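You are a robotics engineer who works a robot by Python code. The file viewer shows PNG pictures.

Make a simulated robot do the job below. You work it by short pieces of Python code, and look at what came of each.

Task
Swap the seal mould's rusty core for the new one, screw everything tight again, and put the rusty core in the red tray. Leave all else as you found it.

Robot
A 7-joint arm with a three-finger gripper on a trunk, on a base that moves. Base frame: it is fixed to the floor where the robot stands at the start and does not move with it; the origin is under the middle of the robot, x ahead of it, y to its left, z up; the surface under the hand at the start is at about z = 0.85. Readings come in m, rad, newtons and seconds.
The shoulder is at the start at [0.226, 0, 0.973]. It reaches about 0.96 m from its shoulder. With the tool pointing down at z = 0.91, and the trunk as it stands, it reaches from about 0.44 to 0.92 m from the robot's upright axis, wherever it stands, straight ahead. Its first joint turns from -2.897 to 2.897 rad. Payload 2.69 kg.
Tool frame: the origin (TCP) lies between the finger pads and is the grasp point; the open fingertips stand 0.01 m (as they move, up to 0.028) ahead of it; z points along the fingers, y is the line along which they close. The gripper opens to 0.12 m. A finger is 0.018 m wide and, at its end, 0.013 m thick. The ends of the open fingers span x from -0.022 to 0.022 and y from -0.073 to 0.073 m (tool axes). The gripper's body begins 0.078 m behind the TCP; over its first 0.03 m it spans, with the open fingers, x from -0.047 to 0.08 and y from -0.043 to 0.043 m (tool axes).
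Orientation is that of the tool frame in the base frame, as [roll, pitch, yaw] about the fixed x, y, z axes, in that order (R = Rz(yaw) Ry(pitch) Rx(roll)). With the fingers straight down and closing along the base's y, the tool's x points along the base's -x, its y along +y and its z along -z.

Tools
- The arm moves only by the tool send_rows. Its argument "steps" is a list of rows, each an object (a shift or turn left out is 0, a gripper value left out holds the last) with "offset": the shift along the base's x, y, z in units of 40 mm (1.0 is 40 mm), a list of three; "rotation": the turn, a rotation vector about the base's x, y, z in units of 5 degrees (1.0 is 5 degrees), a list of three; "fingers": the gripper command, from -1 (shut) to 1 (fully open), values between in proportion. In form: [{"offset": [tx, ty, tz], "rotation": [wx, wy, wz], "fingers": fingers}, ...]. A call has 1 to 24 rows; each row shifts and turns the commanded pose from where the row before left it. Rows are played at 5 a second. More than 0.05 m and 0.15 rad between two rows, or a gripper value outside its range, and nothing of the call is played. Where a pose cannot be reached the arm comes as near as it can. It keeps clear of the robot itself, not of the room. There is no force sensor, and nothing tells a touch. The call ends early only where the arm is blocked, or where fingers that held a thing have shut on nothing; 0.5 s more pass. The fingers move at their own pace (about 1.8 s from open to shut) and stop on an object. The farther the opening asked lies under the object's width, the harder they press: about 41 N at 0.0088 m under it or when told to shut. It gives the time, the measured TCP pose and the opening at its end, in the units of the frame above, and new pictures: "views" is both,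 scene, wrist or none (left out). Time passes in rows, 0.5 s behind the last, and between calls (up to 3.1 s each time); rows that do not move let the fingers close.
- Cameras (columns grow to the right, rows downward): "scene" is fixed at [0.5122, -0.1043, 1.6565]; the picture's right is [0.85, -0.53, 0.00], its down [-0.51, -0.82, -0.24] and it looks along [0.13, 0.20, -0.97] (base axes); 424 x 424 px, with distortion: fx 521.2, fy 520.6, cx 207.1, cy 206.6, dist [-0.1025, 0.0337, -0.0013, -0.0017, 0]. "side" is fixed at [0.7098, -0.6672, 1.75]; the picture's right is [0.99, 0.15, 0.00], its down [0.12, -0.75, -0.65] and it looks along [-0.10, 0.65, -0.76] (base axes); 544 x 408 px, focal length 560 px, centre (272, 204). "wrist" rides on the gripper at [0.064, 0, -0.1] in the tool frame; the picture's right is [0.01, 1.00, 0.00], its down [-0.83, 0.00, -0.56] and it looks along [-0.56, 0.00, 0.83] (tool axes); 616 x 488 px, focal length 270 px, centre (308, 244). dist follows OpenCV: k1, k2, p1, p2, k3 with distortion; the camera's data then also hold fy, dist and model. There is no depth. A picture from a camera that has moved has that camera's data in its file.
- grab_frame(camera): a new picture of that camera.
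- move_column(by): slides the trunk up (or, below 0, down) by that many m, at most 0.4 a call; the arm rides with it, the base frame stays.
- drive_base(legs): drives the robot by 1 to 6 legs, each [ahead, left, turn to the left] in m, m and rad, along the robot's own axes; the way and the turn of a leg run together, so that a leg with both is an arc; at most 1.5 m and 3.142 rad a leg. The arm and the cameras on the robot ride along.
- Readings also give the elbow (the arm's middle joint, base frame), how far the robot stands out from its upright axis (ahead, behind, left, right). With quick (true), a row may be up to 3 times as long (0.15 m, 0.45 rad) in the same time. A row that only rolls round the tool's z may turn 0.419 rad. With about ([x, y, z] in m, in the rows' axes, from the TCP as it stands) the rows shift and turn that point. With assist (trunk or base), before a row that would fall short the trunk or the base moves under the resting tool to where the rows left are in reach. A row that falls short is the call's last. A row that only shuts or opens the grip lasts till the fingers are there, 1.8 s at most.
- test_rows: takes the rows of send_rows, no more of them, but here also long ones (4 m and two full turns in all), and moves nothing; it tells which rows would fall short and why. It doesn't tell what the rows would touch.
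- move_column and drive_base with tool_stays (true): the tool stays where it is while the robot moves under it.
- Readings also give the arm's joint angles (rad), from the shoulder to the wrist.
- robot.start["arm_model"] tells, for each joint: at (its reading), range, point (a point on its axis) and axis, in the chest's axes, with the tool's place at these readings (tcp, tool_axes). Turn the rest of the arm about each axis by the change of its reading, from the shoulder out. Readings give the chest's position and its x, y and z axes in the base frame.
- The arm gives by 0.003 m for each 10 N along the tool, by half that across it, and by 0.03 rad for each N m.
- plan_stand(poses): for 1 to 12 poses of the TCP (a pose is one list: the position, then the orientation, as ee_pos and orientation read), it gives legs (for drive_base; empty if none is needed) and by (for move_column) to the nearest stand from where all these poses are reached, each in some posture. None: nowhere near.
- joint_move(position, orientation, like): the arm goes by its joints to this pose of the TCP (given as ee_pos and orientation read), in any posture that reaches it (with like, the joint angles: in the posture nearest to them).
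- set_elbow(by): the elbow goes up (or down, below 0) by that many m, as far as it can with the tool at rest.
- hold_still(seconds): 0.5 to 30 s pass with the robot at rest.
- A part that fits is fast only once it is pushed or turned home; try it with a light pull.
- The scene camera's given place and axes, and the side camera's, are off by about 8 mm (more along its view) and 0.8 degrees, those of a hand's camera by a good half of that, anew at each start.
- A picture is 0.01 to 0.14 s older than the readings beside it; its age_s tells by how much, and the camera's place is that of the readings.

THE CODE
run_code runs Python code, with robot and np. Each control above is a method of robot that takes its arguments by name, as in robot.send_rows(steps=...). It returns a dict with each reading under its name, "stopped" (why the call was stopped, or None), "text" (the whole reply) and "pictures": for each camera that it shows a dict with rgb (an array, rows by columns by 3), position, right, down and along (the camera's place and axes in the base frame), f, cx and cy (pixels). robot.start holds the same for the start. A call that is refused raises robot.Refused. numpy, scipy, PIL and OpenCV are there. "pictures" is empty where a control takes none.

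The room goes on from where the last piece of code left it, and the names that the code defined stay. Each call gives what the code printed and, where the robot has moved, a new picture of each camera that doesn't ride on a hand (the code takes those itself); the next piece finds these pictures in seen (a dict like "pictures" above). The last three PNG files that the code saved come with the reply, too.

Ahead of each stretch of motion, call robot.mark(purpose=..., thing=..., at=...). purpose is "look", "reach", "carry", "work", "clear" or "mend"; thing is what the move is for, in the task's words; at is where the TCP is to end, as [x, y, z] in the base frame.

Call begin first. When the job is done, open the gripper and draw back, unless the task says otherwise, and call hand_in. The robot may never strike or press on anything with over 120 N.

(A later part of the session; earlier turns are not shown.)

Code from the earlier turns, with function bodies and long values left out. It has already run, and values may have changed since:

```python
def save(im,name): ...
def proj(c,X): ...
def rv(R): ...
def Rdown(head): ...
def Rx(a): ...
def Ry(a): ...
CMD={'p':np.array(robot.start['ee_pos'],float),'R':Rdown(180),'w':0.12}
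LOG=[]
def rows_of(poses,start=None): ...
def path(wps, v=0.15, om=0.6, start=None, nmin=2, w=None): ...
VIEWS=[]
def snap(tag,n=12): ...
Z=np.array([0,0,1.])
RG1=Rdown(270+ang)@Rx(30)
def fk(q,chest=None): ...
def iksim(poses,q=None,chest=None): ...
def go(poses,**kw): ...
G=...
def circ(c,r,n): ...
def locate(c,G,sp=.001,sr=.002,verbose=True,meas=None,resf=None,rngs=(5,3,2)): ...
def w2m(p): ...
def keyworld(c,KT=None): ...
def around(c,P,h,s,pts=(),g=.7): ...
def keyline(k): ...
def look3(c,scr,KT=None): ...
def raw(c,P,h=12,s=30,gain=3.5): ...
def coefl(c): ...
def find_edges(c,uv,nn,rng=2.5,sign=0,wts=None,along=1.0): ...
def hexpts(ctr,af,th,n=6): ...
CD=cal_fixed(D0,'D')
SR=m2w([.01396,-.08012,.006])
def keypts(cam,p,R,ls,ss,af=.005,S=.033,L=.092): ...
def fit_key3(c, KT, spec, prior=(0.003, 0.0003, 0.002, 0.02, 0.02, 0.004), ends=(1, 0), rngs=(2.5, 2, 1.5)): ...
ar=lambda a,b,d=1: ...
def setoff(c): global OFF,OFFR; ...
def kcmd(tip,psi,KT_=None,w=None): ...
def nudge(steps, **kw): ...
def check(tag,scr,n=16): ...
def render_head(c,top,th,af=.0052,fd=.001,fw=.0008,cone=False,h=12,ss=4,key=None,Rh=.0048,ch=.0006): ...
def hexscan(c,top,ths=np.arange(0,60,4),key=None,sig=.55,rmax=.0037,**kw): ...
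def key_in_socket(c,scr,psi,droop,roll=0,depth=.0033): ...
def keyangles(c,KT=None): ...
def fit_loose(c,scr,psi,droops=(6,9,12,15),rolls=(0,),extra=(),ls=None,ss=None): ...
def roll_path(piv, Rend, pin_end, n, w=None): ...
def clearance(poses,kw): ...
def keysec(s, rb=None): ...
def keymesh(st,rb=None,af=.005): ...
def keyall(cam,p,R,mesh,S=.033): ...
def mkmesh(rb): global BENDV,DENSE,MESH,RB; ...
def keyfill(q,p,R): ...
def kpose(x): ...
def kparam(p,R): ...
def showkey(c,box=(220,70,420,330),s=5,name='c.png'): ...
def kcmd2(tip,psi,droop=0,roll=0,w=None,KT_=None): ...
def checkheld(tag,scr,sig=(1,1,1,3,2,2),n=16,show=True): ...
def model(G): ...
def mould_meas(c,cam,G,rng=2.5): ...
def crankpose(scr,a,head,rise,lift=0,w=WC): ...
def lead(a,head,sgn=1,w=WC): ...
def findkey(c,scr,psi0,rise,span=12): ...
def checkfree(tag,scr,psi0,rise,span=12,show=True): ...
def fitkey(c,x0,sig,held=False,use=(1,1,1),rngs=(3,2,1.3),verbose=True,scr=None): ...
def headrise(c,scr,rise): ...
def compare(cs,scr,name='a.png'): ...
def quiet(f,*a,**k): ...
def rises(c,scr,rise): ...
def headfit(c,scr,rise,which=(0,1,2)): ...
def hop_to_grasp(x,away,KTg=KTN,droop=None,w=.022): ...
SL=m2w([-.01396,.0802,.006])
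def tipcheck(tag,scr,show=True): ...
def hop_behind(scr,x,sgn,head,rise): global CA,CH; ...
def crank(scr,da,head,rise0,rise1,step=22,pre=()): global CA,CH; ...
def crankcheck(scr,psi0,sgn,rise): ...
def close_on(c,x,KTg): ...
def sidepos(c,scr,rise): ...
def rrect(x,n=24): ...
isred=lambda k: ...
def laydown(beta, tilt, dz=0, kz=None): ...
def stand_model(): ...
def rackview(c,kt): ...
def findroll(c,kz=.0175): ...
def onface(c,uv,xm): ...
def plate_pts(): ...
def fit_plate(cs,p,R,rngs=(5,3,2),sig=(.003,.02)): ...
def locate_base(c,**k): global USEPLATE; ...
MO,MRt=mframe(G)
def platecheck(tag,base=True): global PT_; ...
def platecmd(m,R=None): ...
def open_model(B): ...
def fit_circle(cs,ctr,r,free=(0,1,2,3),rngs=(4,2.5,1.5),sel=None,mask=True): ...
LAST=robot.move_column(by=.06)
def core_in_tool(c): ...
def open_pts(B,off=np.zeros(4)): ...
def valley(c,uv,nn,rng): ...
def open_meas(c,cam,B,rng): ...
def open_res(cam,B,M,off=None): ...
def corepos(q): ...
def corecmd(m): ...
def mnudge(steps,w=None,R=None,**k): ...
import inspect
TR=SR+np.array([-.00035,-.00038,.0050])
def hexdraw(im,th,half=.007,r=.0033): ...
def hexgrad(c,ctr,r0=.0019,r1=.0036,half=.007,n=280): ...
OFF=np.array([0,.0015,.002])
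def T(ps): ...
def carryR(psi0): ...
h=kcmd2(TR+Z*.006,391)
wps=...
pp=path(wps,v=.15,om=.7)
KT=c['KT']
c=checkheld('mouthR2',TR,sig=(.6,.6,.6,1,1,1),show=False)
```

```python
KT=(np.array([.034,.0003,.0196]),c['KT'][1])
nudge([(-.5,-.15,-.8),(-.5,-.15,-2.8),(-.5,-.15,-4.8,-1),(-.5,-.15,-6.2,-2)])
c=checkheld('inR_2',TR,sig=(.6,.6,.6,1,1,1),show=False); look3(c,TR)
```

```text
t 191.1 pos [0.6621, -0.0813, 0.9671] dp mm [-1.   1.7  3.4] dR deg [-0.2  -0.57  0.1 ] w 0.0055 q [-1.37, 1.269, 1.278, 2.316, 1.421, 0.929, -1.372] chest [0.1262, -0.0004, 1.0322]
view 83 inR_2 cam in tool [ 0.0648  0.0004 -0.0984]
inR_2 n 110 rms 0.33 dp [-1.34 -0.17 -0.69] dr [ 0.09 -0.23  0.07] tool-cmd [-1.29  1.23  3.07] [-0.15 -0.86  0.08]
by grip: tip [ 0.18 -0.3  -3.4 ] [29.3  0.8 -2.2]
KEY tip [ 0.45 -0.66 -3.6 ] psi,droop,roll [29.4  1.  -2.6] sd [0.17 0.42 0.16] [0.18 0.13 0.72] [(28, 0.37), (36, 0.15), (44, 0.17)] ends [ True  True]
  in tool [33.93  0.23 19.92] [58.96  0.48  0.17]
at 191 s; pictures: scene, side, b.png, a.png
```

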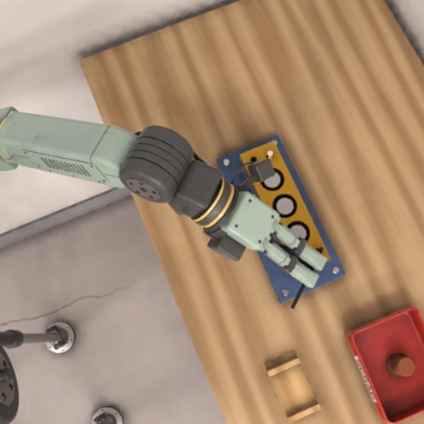

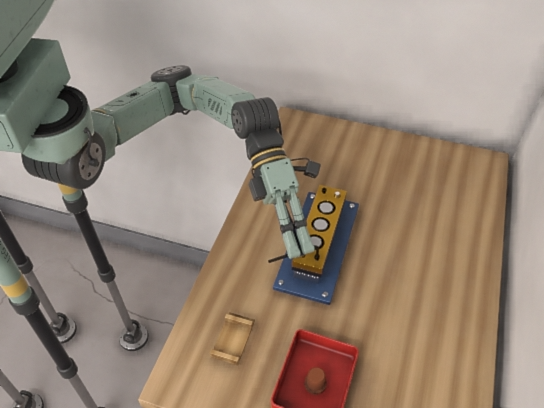

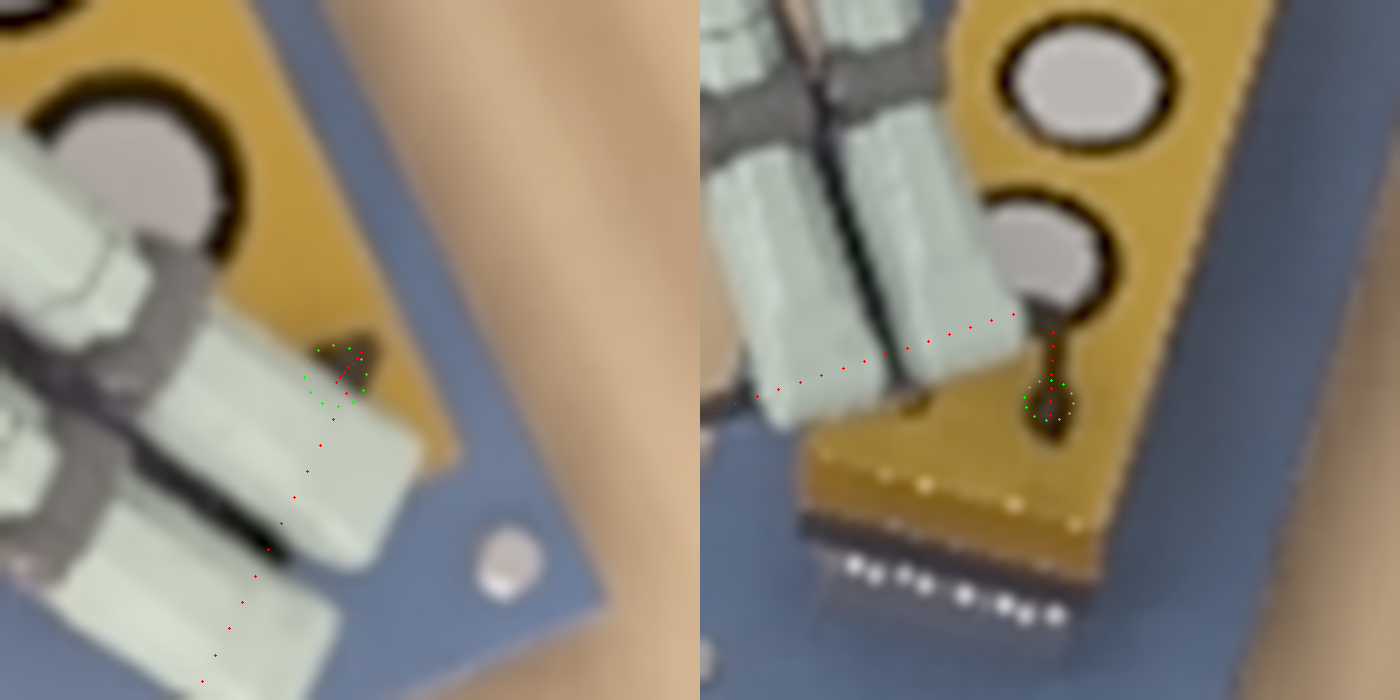

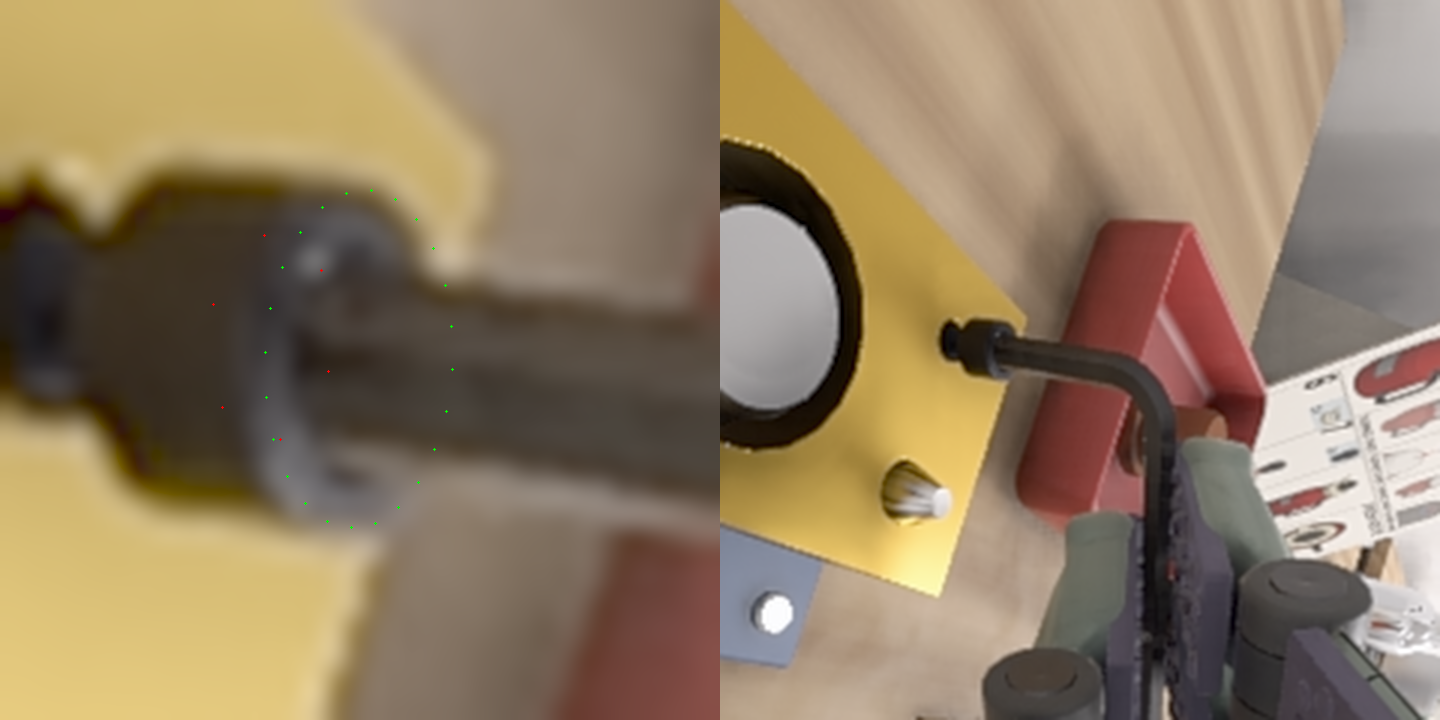

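```python
print(LAST['elbow'],LAST['stands out'])
OFF=np.array([-.0007,.0013,.002]); OFFR=np.eye(3)
tipR=lambda rise,press=.0013: SR+Z*(rise-.00365-press)
print(kcmd2(tipR(.0049),389,.5,-1.5)[0]-CMD['p'],np.degrees(rv(kcmd2(tipR(.0049),389,.5,-1.5)[1]@CMD['R'].T)))
sw=[kcmd2(tipR(.0049-(389-ps)/360e3),ps,.5,-1.5) for ps in np.arange(386,300,-7.)]
for q,ps in zip(iksim(sw),np.arange(386,300,-7.)):
    p,R,pts,axs=fk(q); print(ps,np.round(q,2),np.round(pts[3],3),np.round(pts[5],3))
print(T(sw)); print([j['range'] for j in robot.start['arm_model']['joints']] if 'joints' in robot.start['arm_model'] else robot.start['arm_model'])
print('max elbow y so far',max((l[1]['elbow'][1],l[1]['elbow'],l[1]['stands out']) for l in LOG))
```

```text
[0.3292, 0.3343, 0.9329] [0.697, 0.306, 0.41, 0.306]
[ 0.0001  0.0005 -0.0001] [ 0.32   -0.1948 -0.2409]
386.0 [-1.36  1.26  1.27  2.28  1.35  0.97 -1.28] [0.332 0.33  0.932] [0.573 0.104 1.078]
379.0 [-1.32  1.24  1.25  2.19  1.22  1.05 -1.09] [0.342 0.325 0.925] [0.597 0.119 1.078]
372.0 [-1.28  1.22  1.22  2.1   1.11  1.15 -0.94] [0.356 0.318 0.921] [0.622 0.13  1.078]
365.0 [-1.23  1.22  1.2   2.01  1.02  1.25 -0.81] [0.373 0.311 0.921] [0.649 0.138 1.078]
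358.0 [-1.17  1.23  1.18  1.91  0.95  1.36 -0.69] [0.39  0.303 0.924] [0.676 0.143 1.078]
351.0 [-1.11  1.24  1.17  1.81  0.89  1.47 -0.59] [0.41  0.294 0.929] [0.703 0.144 1.078]
344.0 [-1.04  1.26  1.16  1.71  0.85  1.57 -0.49] [0.429 0.283 0.936] [0.731 0.143 1.078]
337.0 [-0.97  1.28  1.15  1.6   0.81  1.68 -0.4 ] [0.449 0.27  0.944] [0.758 0.137 1.078]
330.0 [-0.9   1.31  1.15  1.5   0.78  1.79 -0.31] [0.469 0.255 0.953] [0.784 0.129 1.078]
323.0 [-0.83  1.34  1.15  1.4   0.76  1.9  -0.23] [0.489 0.238 0.963] [0.809 0.117 1.078]
316.0 [-0.75  1.36  1.16  1.29  0.75  2.01 -0.14] [0.507 0.219 0.973] [0.833 0.103 1.078]
309.0 [-0.68  1.39  1.16  1.19  0.75  2.12 -0.05] [0.524 0.198 0.982] [0.854 0.085 1.078]
302.0 [-0.6   1.42  1.17  1.09  0.77  2.22  0.04] [0.54  0.175 0.992] [0.874 0.066 1.078]
every row is in reach
{'at': [-1.42977, 1.88775, 0.84666, 2.21325, 0.8491, 1.89351, 2.11412], 'range': [[-2.86234, 2.86234], [-1.15192, 2.16421], [-2.56563, 2.56563], [0.03491, 2.56563], [-2.86234, 2.86234], [-2.00713, 2.00713], [-3.00197, 3.00197]], 'point': [[0.1, 0.0, 0.1], [0.1, 0.0, 0.0], [0.1144, 0.1016, 0.0337], [0.1732, 0.3277, 0.1344], [0.2486, 0.2543, 0.1931], [0.3687, 0.0556, 0.2707], [0.3687, 0.0556, 0.2007]], 'axis': [[0.0, 0.0, -1.0], [0.9901, -0.1405, 0.0], [0.1335, 0.9408, 0.3117], [0.6887, 0.1381, -0.7118], [0.4906, -0.8116, 0.3172], [0.8557, 0.5174, 0.0002], [0.0002, 0.0, -1.0]], 'slides': [False, False, False, False, False, False, False], 'tcp': [0.3687, 0.0556, 0.0353], 'tool_axes': [[-1.0, -0.0005, -0.0002], [-0.0005, 1.0, 0.0], [0.0002, 0.0, -1.0]]}
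max elbow y so far (0.339, [0.329, 0.339, 0.9482], [0.696, 0.306, 0.412, 0.306])
at 191 s; pictures: scene, side
```

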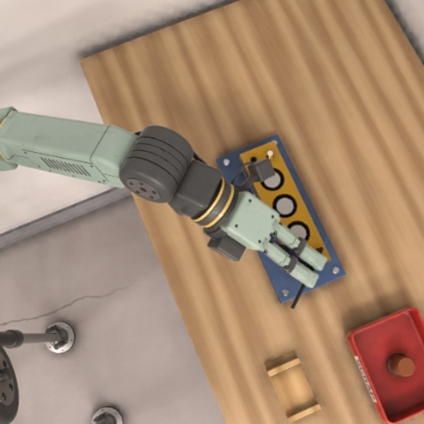

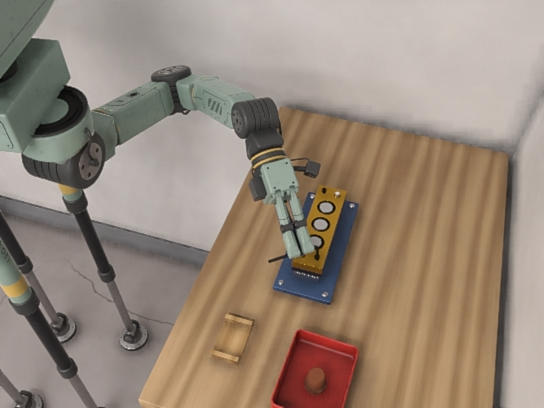

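```python
WHAT='right screw'
pss=[387,383,378,373,368,363,358,353,348,343,338,333,328,324,321]
sw=[kcmd2(tipR(.0049-(389-ps)/360e3),ps,.5,-1.5) for ps in pss]
robot.mark(purpose='work',thing=WHAT,at=[float(v) for v in sw[-1][0]])
go(sw)
c=checkheld('startR',SR,sig=(.6,.6,.6,1,1,2),show=False); look3(c,SR+Z*.0048); headfit(c,SR,.0048); print(LAST['elbow'])
```

```text
t 194.5 pos [0.6854, -0.0457, 0.9663] dp mm [-1.4  0.4  2.9] dR deg [-0.28 -0.24 -0.06] w 0.0055 q [-0.822, 1.377, 1.194, 1.368, 0.717, 1.909, -0.175] chest [0.1263, 0.0009, 1.0332]
view 84 startR cam in tool [ 0.0649 -0.0012 -0.0994]
startR n 134 rms 0.25 dp [-0.19  1.35  0.71] dr [ 0.12 -0.01 -0.14] tool-cmd [-0.92  1.28  3.52] [-0.17 -0.26 -0.23]
by grip: tip [-0.18 -0.2   1.45] [-39.2   0.8  -1.5]
KEY tip [-0.02 -0.31  1.66] psi,droop,roll [-39.2   1.1  -2. ] sd [0.17 0.17 0.11] [0.12 0.09 0.49] [(46, 0.19), (58, 0.13)] ends [ True  True]
  in tool [33.99  0.3  19.2 ] [58.74  0.46  0.33]
head [0.38 0.11 5.26] sd [0.14 0.1  0.26] [6, 4, 0]
[0.4892, 0.2372, 0.9767]
at 194 s; pictures: scene, side, b.png, a.png
```

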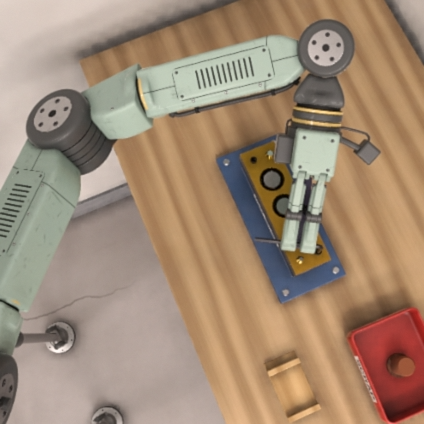

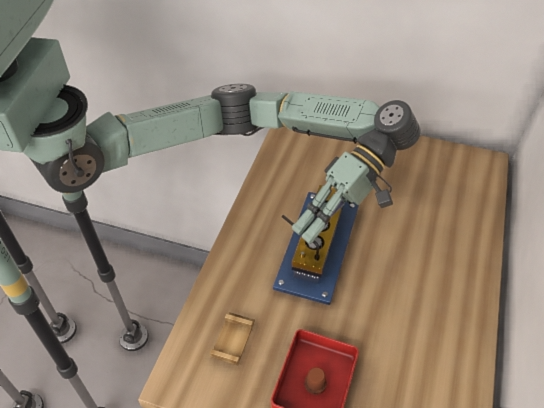

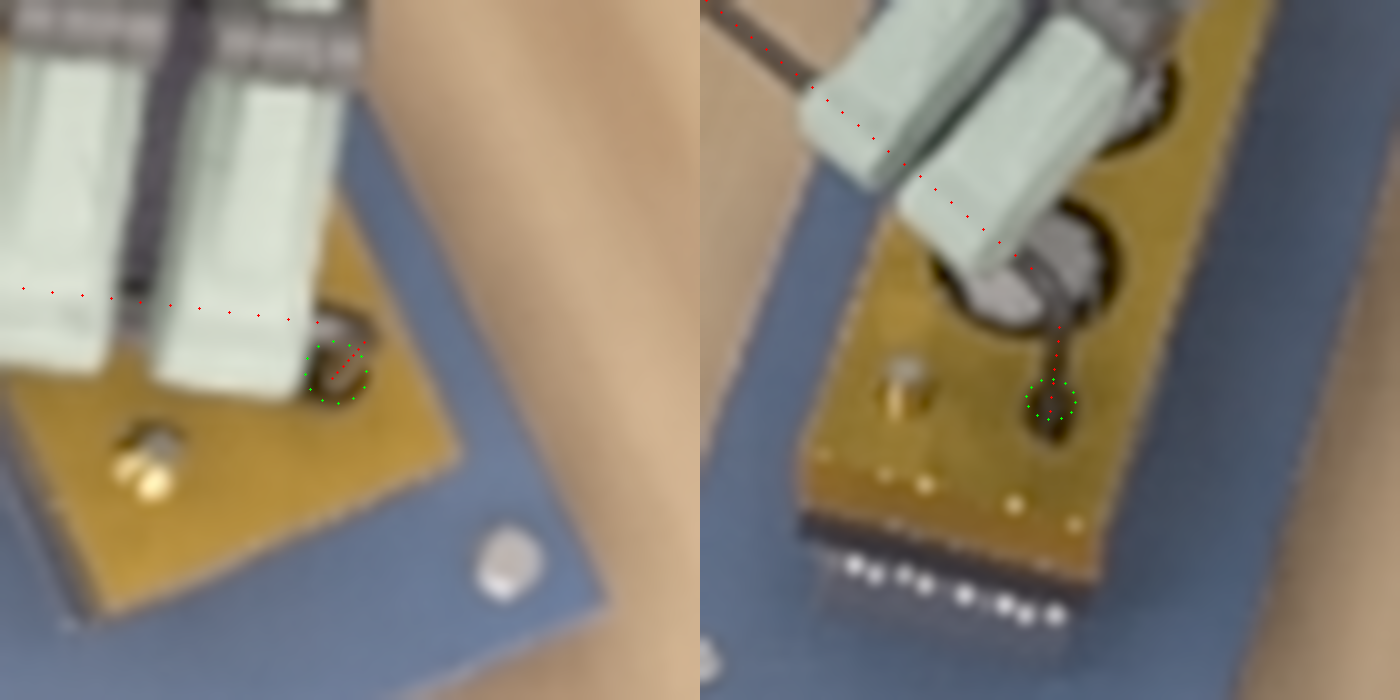

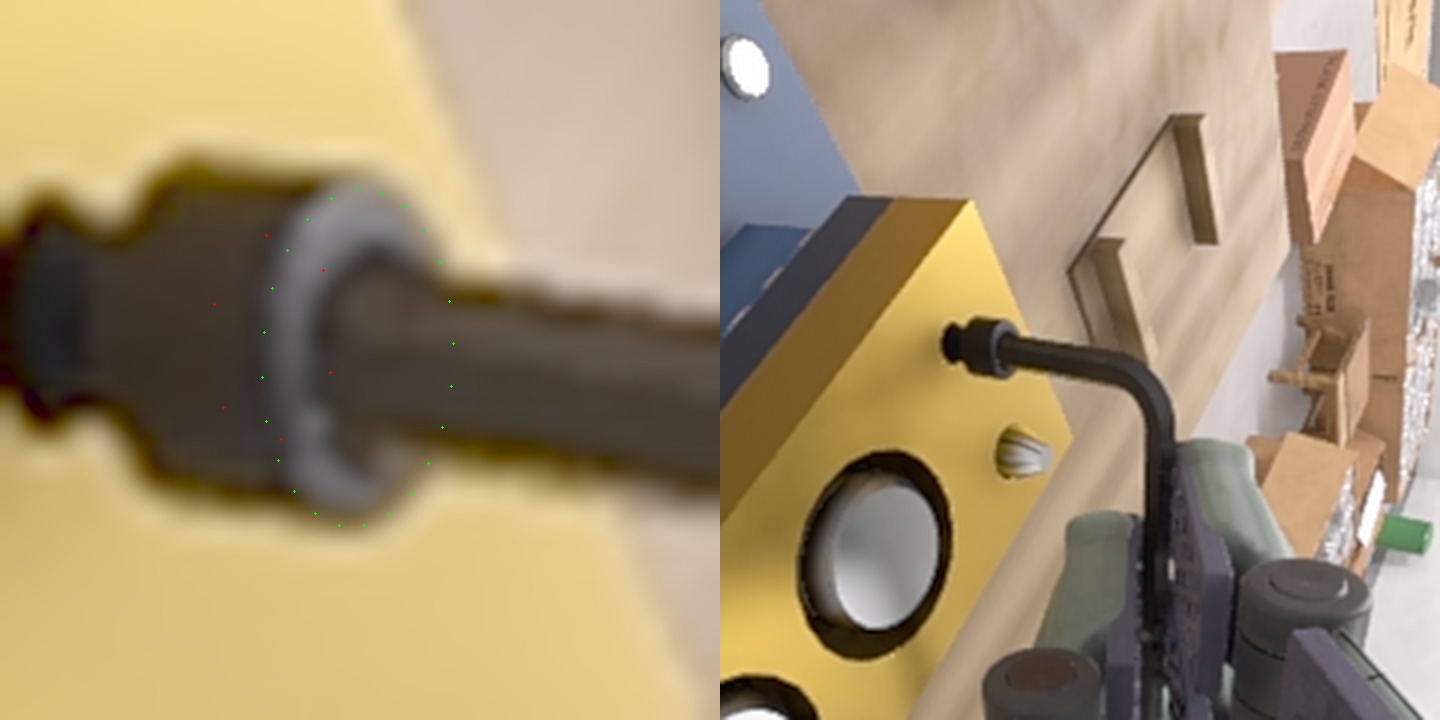

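```python
print([(VIEWS[i]['tag'],VIEWS[i]['w']) for i in (15,16,17,18)])
tip=SR+Z*.0016
wt=np.ones(9); wt[0]=wt[-1]=.5; ts=np.cumsum(wt)/wt.sum()
fl=[kcmd2(tip,321,1+7*t,-1.5*(1-t),.0105,KT_=(np.array([.034+.0005*t,.0003,.0194-.0016*t]),Rx(59-58*t))) for t in ts]
first=kcmd2(tip,321,1,-1.5,None,KT_=(np.array([.034,.0003,.0194]),Rx(59)))
print((first[0]-CMD['p'])*1e3)
pp=[first,(first[0],first[1],.0105)]+fl+[(fl[-1][0],fl[-1][1],0)]
KTg=(np.array([.0345,.0002,.018]),Rx(1))
print(T(pp[::2]+[kcmd2(tip,ps,0,0,KT_=KTg) for ps in range(310,129,-20)]))
robot.mark(purpose='reach',thing='hex key',at=[float(v) for v in pp[-1][0]])
go(pp); KT=KTg
c=checkheld('regripR',SR,sig=(1,1,1,2,4,3),show=True); headfit(c,SR,.0048); print(sidepos(c,SR,.0048))
```

```text
[('loose', 0.0119), ('loose2', 0.0178), ('flipped', 0.0214), ('gripF', 0.0047)]
[-0.5938  0.0066  1.4293]
every row is in reach
t 198.2 pos [0.6711, -0.0527, 0.9699] dp mm [0.8 2.8 1.3] dR deg [-0.14 -0.06 -0.14] w 0.0047 q [-0.969, 1.831, 1.276, 1.974, 1.248, 1.59, -0.384] chest [0.1264, -0.0006, 1.0326]
view 85 regripR cam in tool [ 0.0645 -0.0008 -0.101 ]
regripR n 235 rms 0.21 dp [-1.9  -0.15 -0.18] dr [ 0.01 -0.58  0.02] tool-cmd [-0.78  2.19  1.95] [-0.16 -0.62 -0.15]
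by grip: tip [0.43 0.74 1.77] [-39.2   8.6   0.3]
KEY tip [ 0.51 -0.83  3.17] psi,droop,roll [-39.2  10.1  -2.5] sd [0.19 0.35 0.34] [0.06 0.36 0.67] [(21, 0.17), (2, 0.54), (44, 0.18)] ends [ True False]
  in tool [34.9  -0.22 16.81] [-1.79  1.48  0.08]
head [0.2  0.02 4.83] sd [0.48 1.66 2.41] [0, 0, 3]
(np.float64(0.61), np.float64(-0.04))
at 198 s; pictures: scene, side, b.png, a.png, c.png
```

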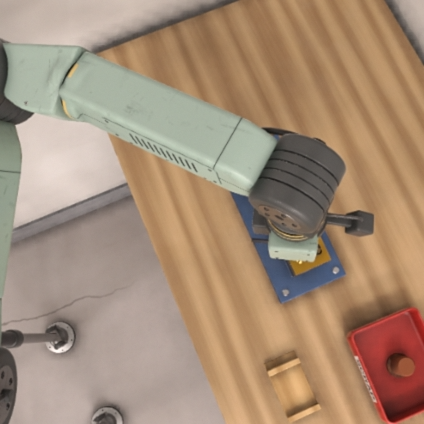

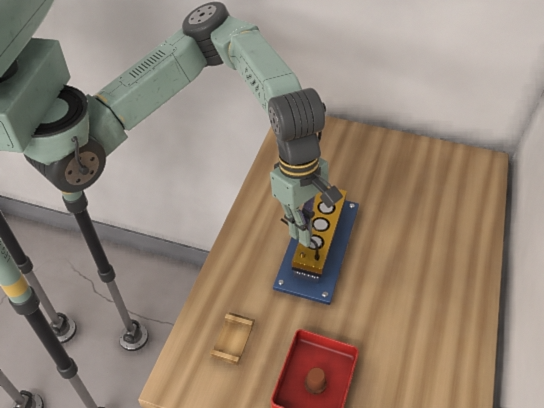

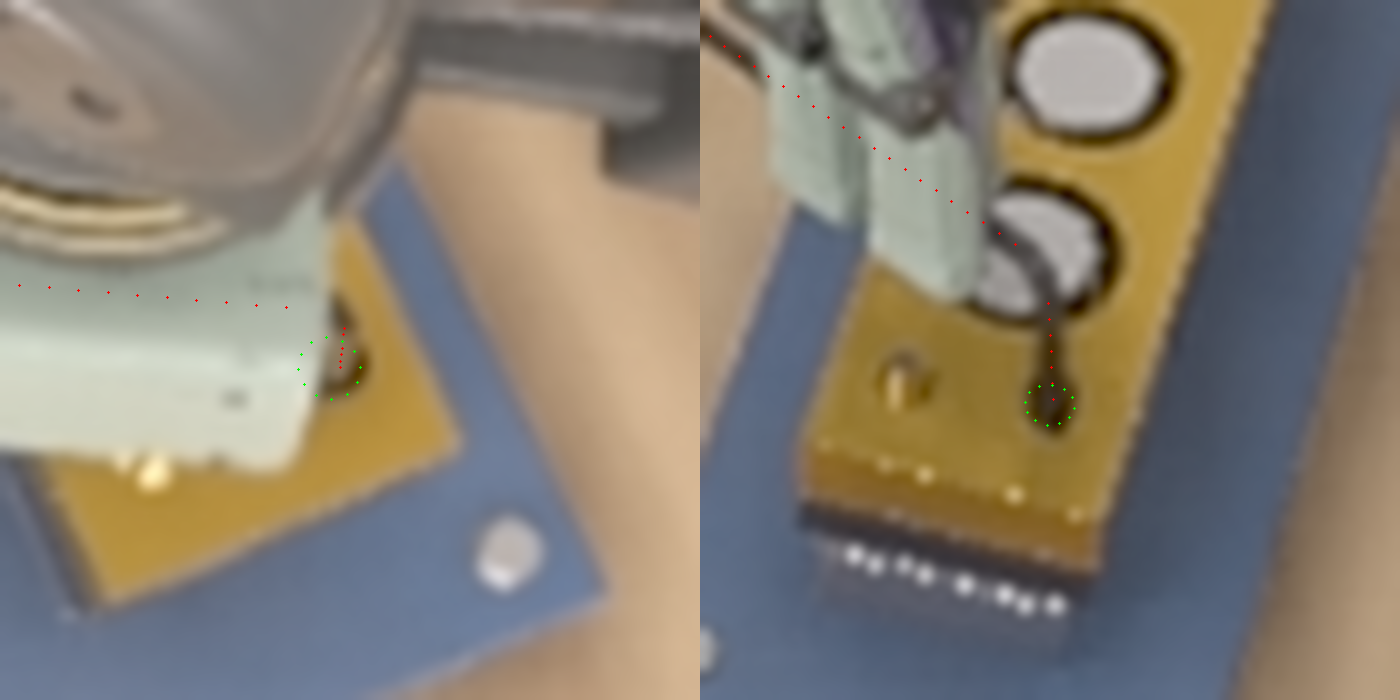

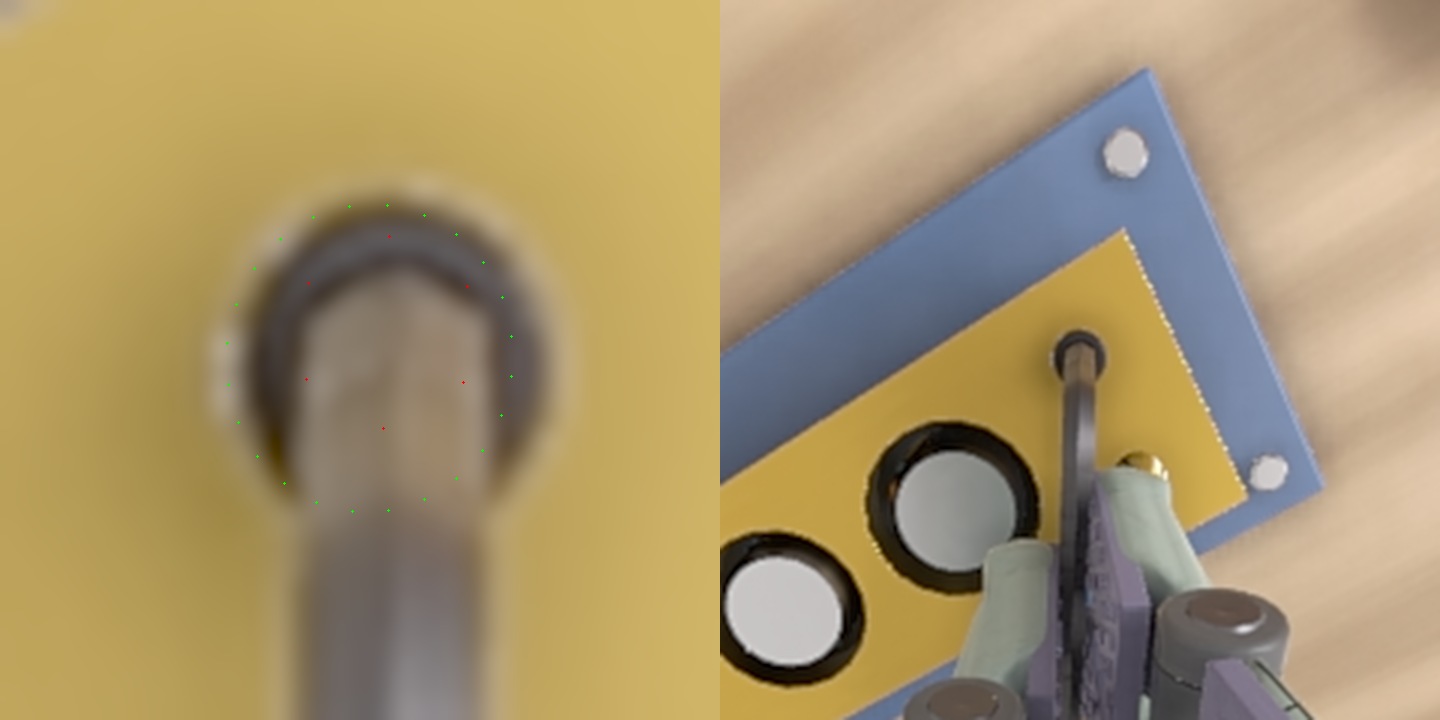

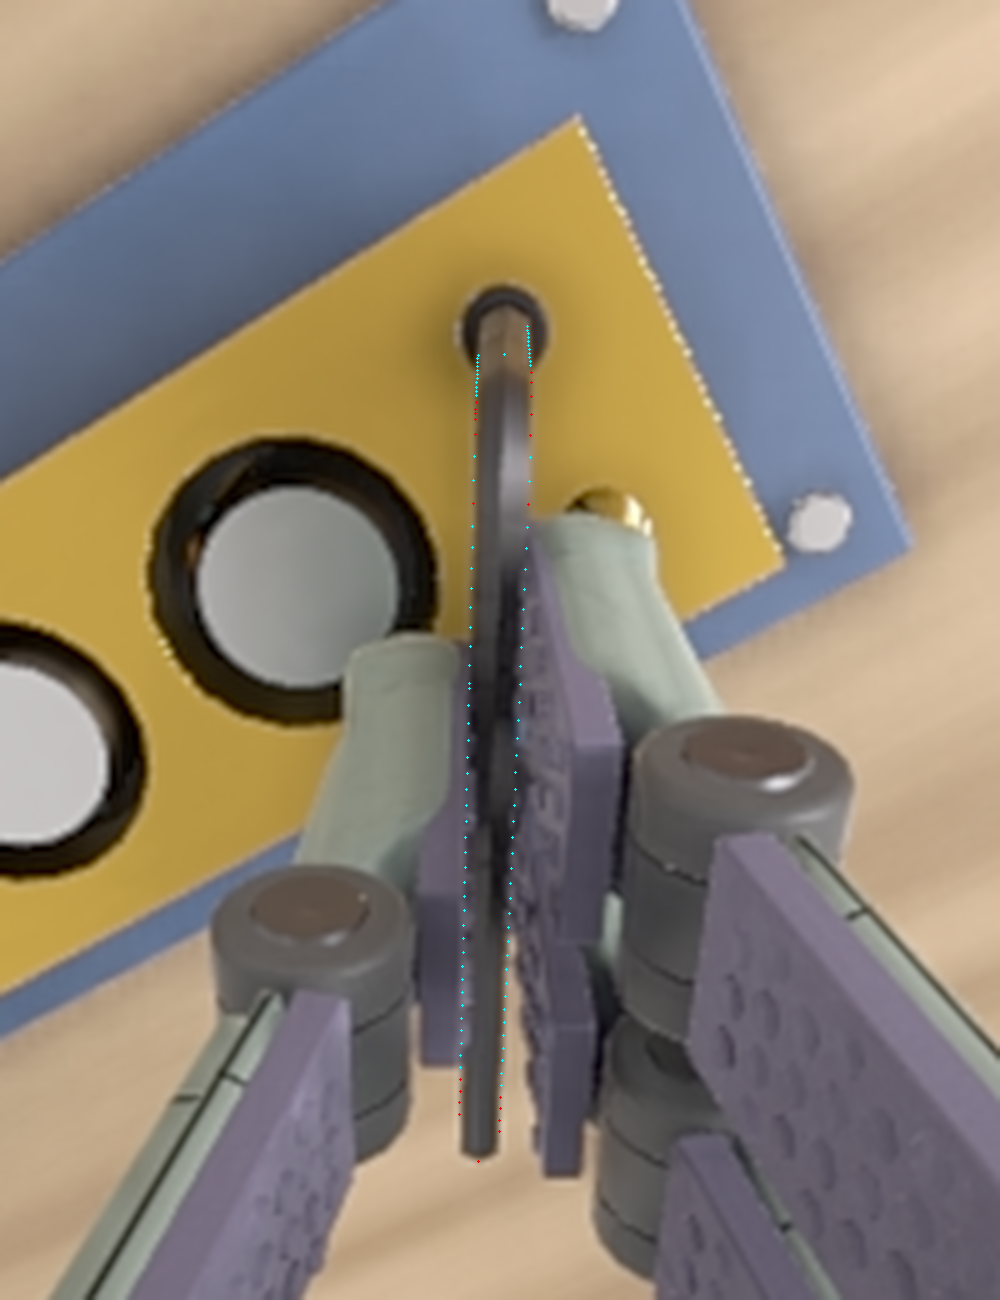

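```python
for i in (18,19,20,21,35,36,37,44,45,46):
    v=VIEWS[i]; s=SR if i<33 else SL; print(i,v['tag'],sidepos(v,s,.0048 if i>40 else .0003),np.round((v['tool'][0]-v['cmd']['p'])*1e3,1),round(np.degrees(np.arctan2(v['R'][1,0],v['R'][0,0]))%360))
KT=(np.array([.0349,.0001,.0171]),Ry(1.2)@Rx(-.3)); OFF=np.array([-.0002,.0017,.002]); OFFR=np.eye(3)
pp=[kcmd2(SR+Z*.0018,321,7),kcmd2(SR+Z*.0008,321,3),kcmd2(tipR(.005),320,0)]
print((kcmd2(SR+Z*.0028,321,9.2)[0]-CMD['p'])*1e3)
pss=np.r_[316,np.arange(309,138,-7.7),135]
pp+=[kcmd2(tipR(.005-(321-ps)/360e3),ps) for ps in pss]
robot.mark(purpose='work',thing=WHAT,at=[float(v) for v in pp[-1][0]])
go(pp)
c=checkheld('startR2',SR,sig=(1,1,1,2,2,2),show=False); look3(c,SR+Z*.0045); headfit(c,SR,.0045); print(sidepos(c,SR,.0045))
```

```text
18 gripF (np.float64(-0.04), np.float64(-0.55)) [-0.5  1.6 -0.6] 279
19 crackR (np.float64(0.57), np.float64(-0.73)) [-0.5  0.3  1.9] 297
20 halfR (np.float64(0.59), np.float64(-1.16)) [0.2 1.5 0.4] 99
21 rel1 (np.float64(0.5), np.float64(1.03)) [ 0.8  2.8 -0.7] 99
35 inL (np.float64(0.02), np.float64(-0.11)) [0.6 2.  2.8] 288
36 crackL (np.float64(0.08), np.float64(0.03)) [0.2 2.2 2.2] 323
37 relL (np.float64(0.06), np.float64(-0.14)) [1.5 2.  0.8] 322
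44 grip3 (np.float64(0.17), np.float64(-0.12)) [0.7 2.1 3.7] 167
45 lastL1 (np.float64(-0.28), np.float64(-0.0)) [0.6 1.7 3.2] 330
46 lastL2 (np.float64(0.34), np.float64(-0.09)) [0.5 1.8 3.1] 116
[-1.6442 -0.2506  0.3559]
t 204.7 pos [0.7254, -0.105, 0.9752] dp mm [-0.5  1.7  3.3] dR deg [ 0.39  0.25 -0.3 ] w 0.0047 q [-0.651, 1.782, 1.306, 1.656, 1.33, 1.794, 2.869] chest [0.1261, 0.0004, 1.0322]
view 86 startR2 cam in tool [ 0.0633  0.0014 -0.1001]
startR2 n 136 rms 0.32 dp [-1.22 -0.7   0.19] dr [-0.01 -0.25  0.11] tool-cmd [-0.93  1.86  3.85] [ 0.31  0.02 -0.2 ]
by grip: tip [-0.66  0.52  1.52] [134.8   0.2  -0.2]
KEY tip [0.13 0.07 3.35] psi,droop,roll [134.8  -0.   -1.3] sd [0.21 0.28 0.89] [0.08 0.72 0.42] [(32, 0.21), (8, 0.45), (44, 0.21)] ends [False False]
  in tool [34.13 -0.27 15.29] [-1.35  0.96  0.  ]
head [-0.57  0.1   6.51] sd [0.15 0.11 0.85] [17, 16, 4]
(np.float64(-0.43), np.float64(-0.12))
at 205 s; pictures: scene, side, b.png, a.png
```

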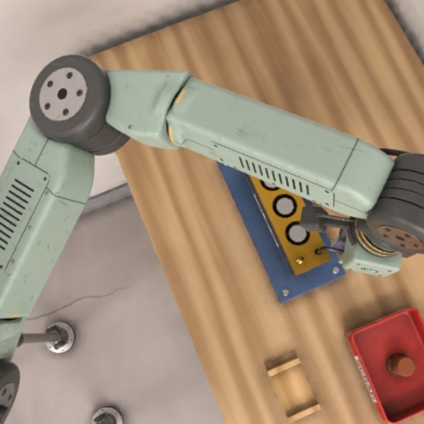

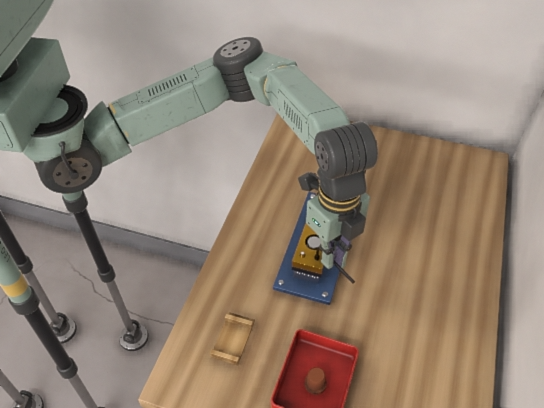

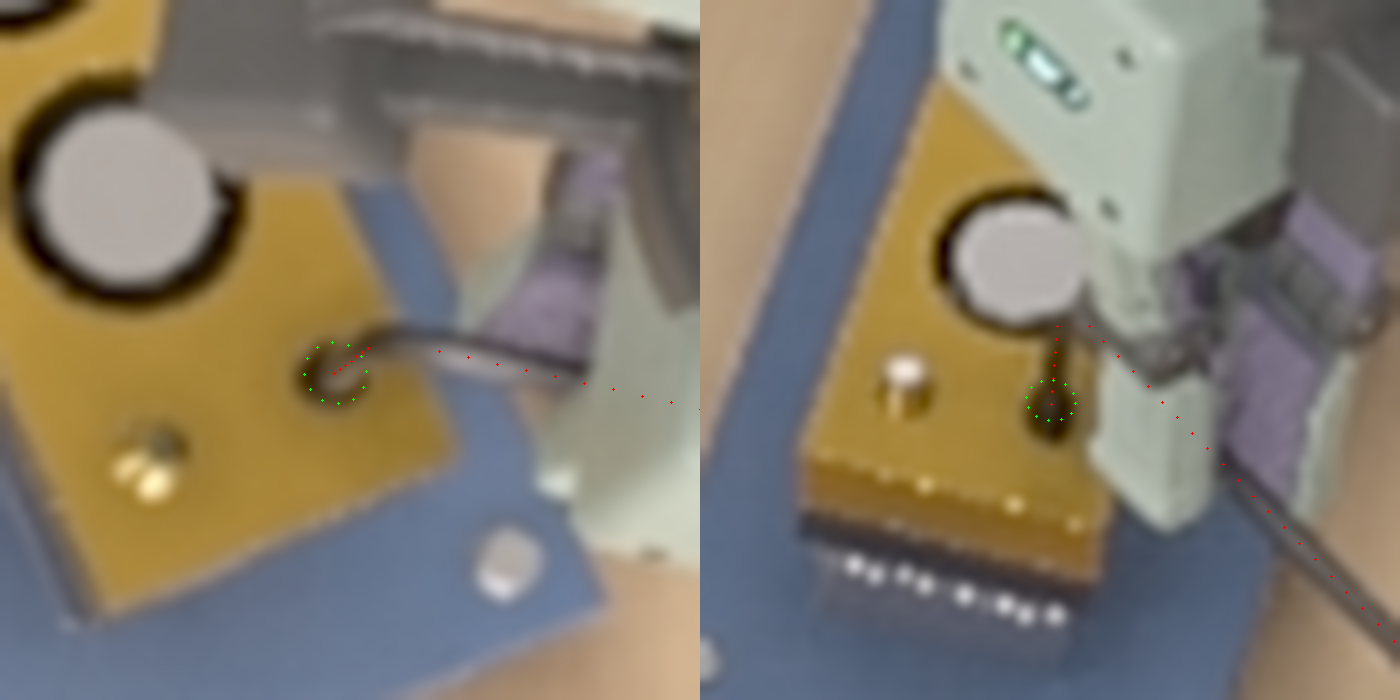

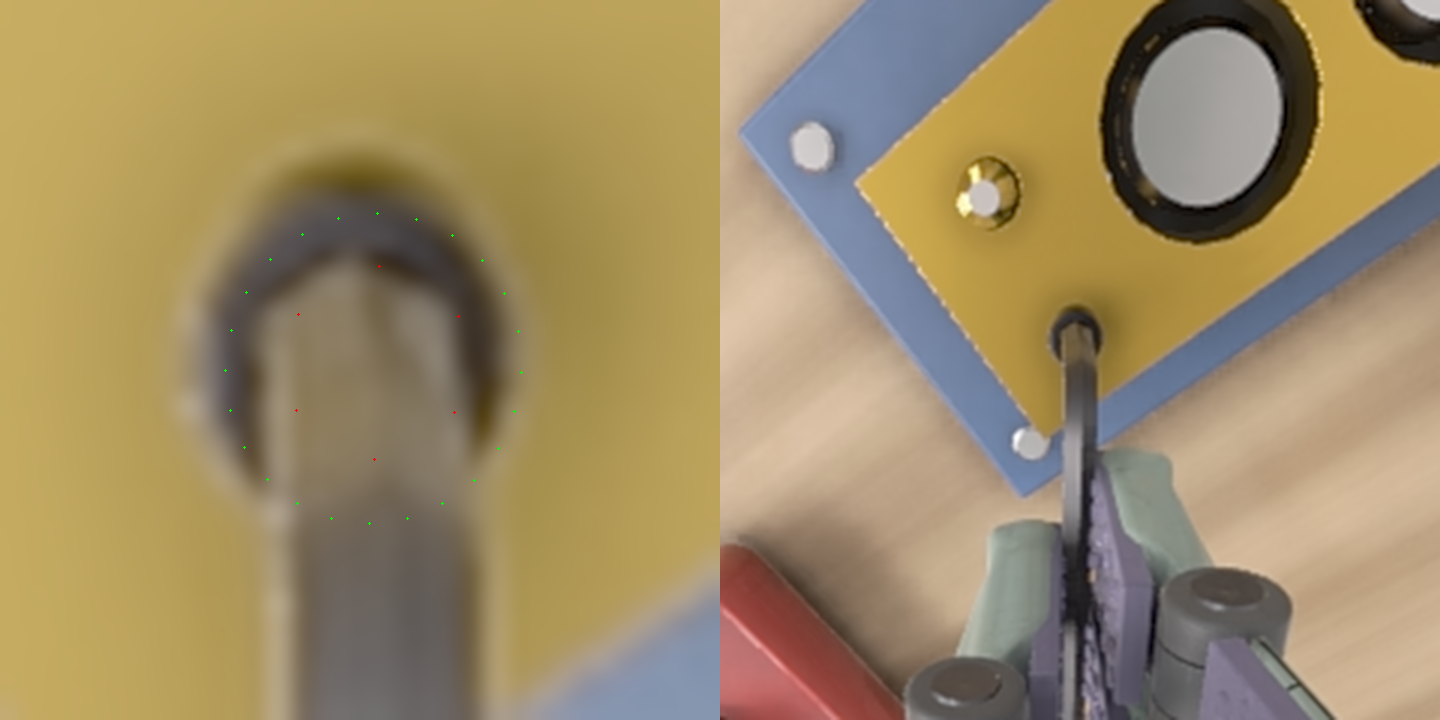

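```python
ids=[26,27,28,29,30,77,80,84,85,86]
for i in ids:
    v=VIEWS[i]
    if 'fixed' not in v: continue
    vv=dict(v); 
    if i in (77,80): vv['kx']=None
    h,t=quiet(headfit,vv,SR,.0045,(1,2)); print(i,v['tag'],None if v.get('kx') is None else round(np.degrees(v['kx'][3])),t.strip())
ims=[around(VIEWS[i]['fixed'][1],SR+Z*.001,9,15,[(proj(CD,circ(SR+Z*.0048,.0047,24)[0]),(0,255,0))],.7) for i in ids]
save(np.vstack([np.hstack(ims[:5]),np.hstack(ims[5:])]),'a.png')
ims=[around(VIEWS[i]['fixed'][0],SR+Z*.001,9,15,[(proj(VIEWS[i]['fixed'][0]['cam'],circ(SR+Z*.0048,.0047,24)[0]),(0,255,0))],.7) for i in ids]
save(np.vstack([np.hstack(ims[:5]),np.hstack(ims[5:])]),'b.png')
for i in (47,48,51,78,80):
    v=VIEWS[i]
    if 'fixed' in v:
        p2,R2,n,r=fit_plate(list(v['fixed']),MO,MRt); print(i,'plate by fixed',np.round((p2-MO)*1e3,2),np.round(np.degrees(rv(MRt.T@R2)),2),n,r)
```

```text
26 crank4 1354 head [-0.17  0.17  5.46] sd [0.38 0.14 1.62] [13, 5]
27 crank5 1714 head [0.01 0.16 5.57] sd [0.45 0.14 1.86] [16, 2]
28 crank 2077 head [-0.28  0.23  7.35] sd [0.49 0.14 1.99] [17, 2]
29 crank6 2077 head [-0.29  0.24  7.47] sd [0.5  0.14 2.  ] [17, 2]
30 crank7 2436 head [0.06 0.34 6.8 ] sd [0.69 0.16 2.62] [17, 1]
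77 afterplates None head [0.1  0.25 4.2 ] sd [0.1  0.12 0.29] [22, 25]
80 keygrip2 -101 head [0.09 0.08 4.45] sd [0.09 0.1  0.26] [36, 25]
84 startR -39 head [0.2  0.31 4.64] sd [0.78 0.37 2.81] [4, 0]
85 regripR -39 head [0.2  0.09 4.64] sd [0.5  1.84 2.73] [0, 2]
86 startR2 135 head [-0.26  0.3   5.41] sd [0.44 0.17 1.81] [16, 3]
47 plate by fixed [-0.01 -0.02  0.08] [0.12 0.37 0.01] [226, 176] 0.13
48 plate by fixed [-0.01 -0.02  0.08] [0.12 0.37 0.01] [226, 176] 0.13
78 plate by fixed [0.46 0.38 0.11] [0.17 0.36 0.01] [226, 145] 0.12
80 plate by fixed [0.46 0.38 0.11] [0.18 0.35 0.01] [226, 145] 0.12
at 205 s; pictures: a.png, b.png
```

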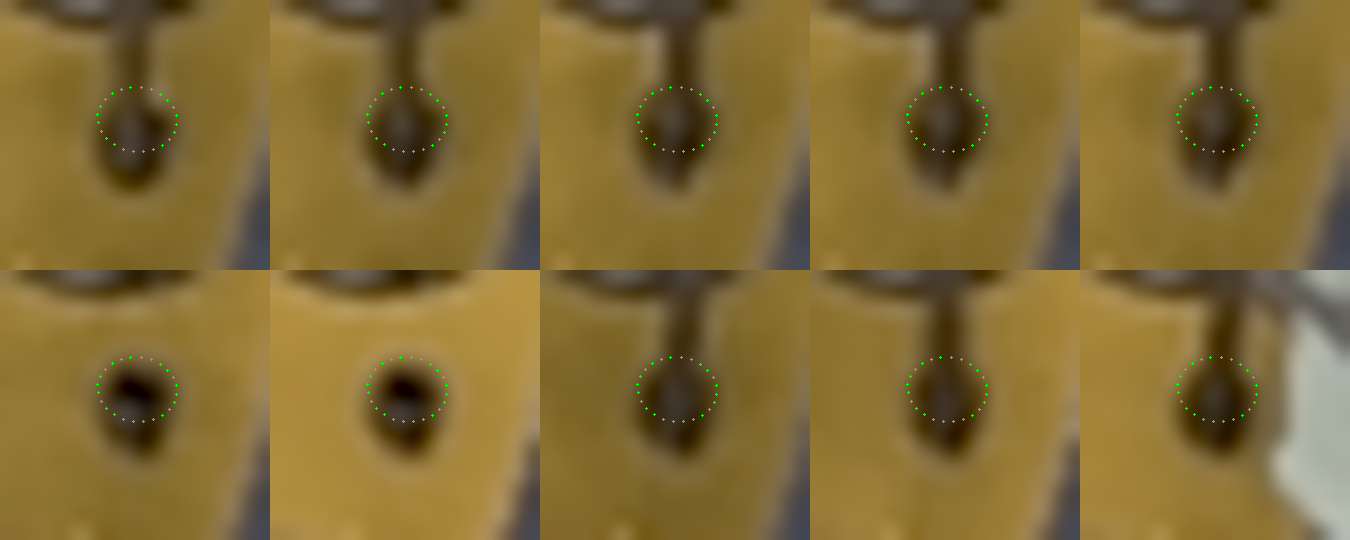

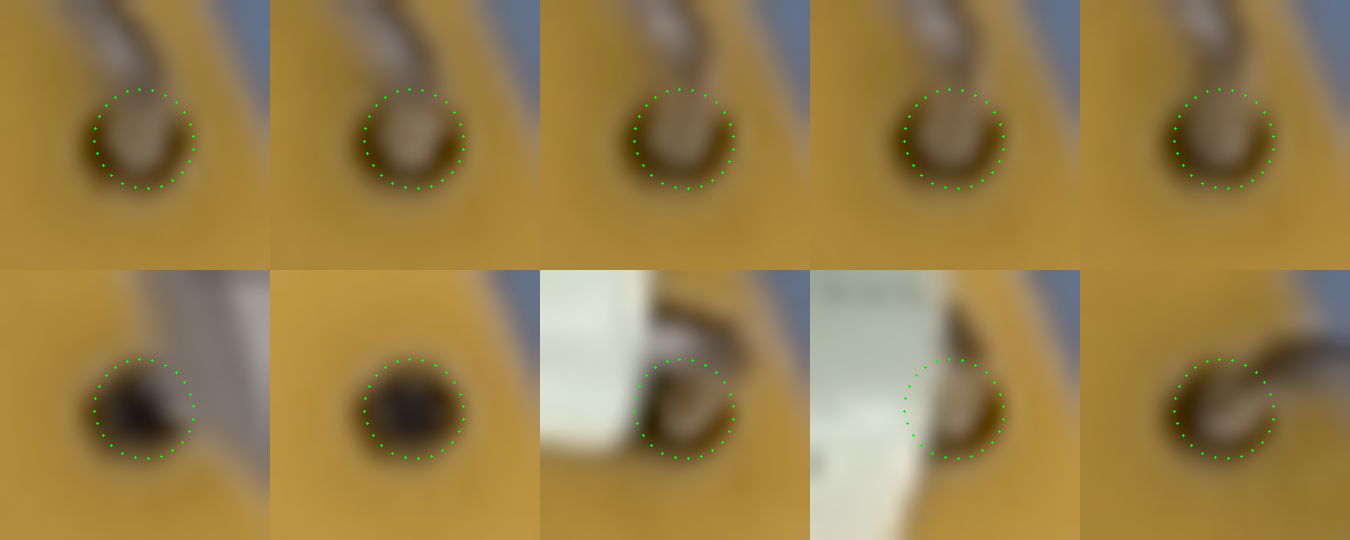

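```python
print(G)
def prof(b,scr):
    u,v=proj(CD,scr+Z*.001)[0].round().astype(int); im=b['f32'][v-8:v+9,u-7:u+8,0]; im=(im/255)**2.2
    bg=(im[:,:2].mean(1)+im[:,-2:].mean(1))/2 if scr is SR else im[:,-2:].mean(1); d=1-im/bg[:,None]; s=d[:,2:-2].sum(1); cx=(d[:,2:-2]*np.arange(-5,6)).sum(1)/np.maximum(s,.5)
    return s,cx
for i in [22,23,24,26,27,28,29,30,31,32,83,84,85,86]:
    v=VIEWS[i]
    if 'fixed' in v:
        s,cx=prof(v['fixed'][1],SR); print(i,round(np.degrees(v['kx'][3])),np.round(s[3:14],2),np.round(cx[6:9].mean(),2))
```

```text
{'ox': np.float64(0.7001311435650591), 'oy': np.float64(0.000724795809477095), 'oz': np.float64(0.9175384675055707), 'yaw': np.float64(-0.15843831149688917), 'hw': np.float64(0.028081764896247318), 'hl': np.float64(0.09818327719487514), 'rr': np.float64(0.018298900967193995), 'pitch': np.float64(0.04408394772520193), 'tb': 0.0155, 'td': 0.027, 'bw': np.float64(0.05503416243472538), 'bl': np.float64(0.12516190329491783), 'bz': np.float64(0.0572889954157827), 'sx': 0.0135, 'sy': 0.0808, 'sr': 0.0047, 'sh': 0.006, 'bias': 0.0, 'tz': 0.0673}
22 384 [ 3.1   3.29  3.39  3.83  5.27  5.89  5.66  5.35  3.85 -0.22 -2.01] -1.03
23 718 [ 3.02  3.29  3.37  4.15  5.43  5.82  5.7   5.09  3.04 -0.26 -1.42] -0.79
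24 1135 [ 4.17  3.18  2.58  3.31  4.5   5.18  5.47  4.71  2.54 -1.24 -2.46] -2.72
26 1354 [ 3.71  3.08  3.27  5.17  6.11  6.11  5.49  4.72  2.71 -0.87 -2.18] -0.02
27 1714 [ 3.4   3.41  3.96  5.31  6.14  6.29  5.59  4.2   2.1  -0.77 -2.1 ] -0.03
28 2077 [ 3.63  3.68  4.62  5.67  6.2   6.22  5.39  3.96  1.97 -0.72 -1.73] 0.01
29 2077 [ 3.65  3.67  4.58  5.67  6.19  6.24  5.36  3.91  2.   -0.75 -1.77] 0.01
30 2436 [ 3.62  3.68  4.77  5.63  6.09  6.2   5.44  4.02  2.14 -0.57 -1.66] 0.03
31 266 [ 3.35  3.22  4.31  5.28  5.8   5.58  4.85  3.44  1.67 -1.16 -1.82] -0.19
32 276 [ 3.95  3.82  4.88  5.88  6.08  5.83  5.2   3.89  2.25 -0.52 -1.68] -0.32
83 29 [ 3.71  3.43  4.31  5.48  5.92  5.79  5.29  3.82  2.    0.17 -1.26] -0.74
84 -39 [ 3.19  3.48  4.48  5.39  5.85  5.75  5.04  3.65  1.82  0.42 -0.15] -0.28
85 -39 [3.81 4.05 4.62 5.23 5.58 5.37 5.08 3.57 2.03 0.99 0.08] -0.61
86 135 [4.07 4.9  5.34 6.19 6.86 7.08 6.9  5.82 3.62 2.56 3.16] -0.06
at 205 s; pictures: none, as the robot has not moved
```

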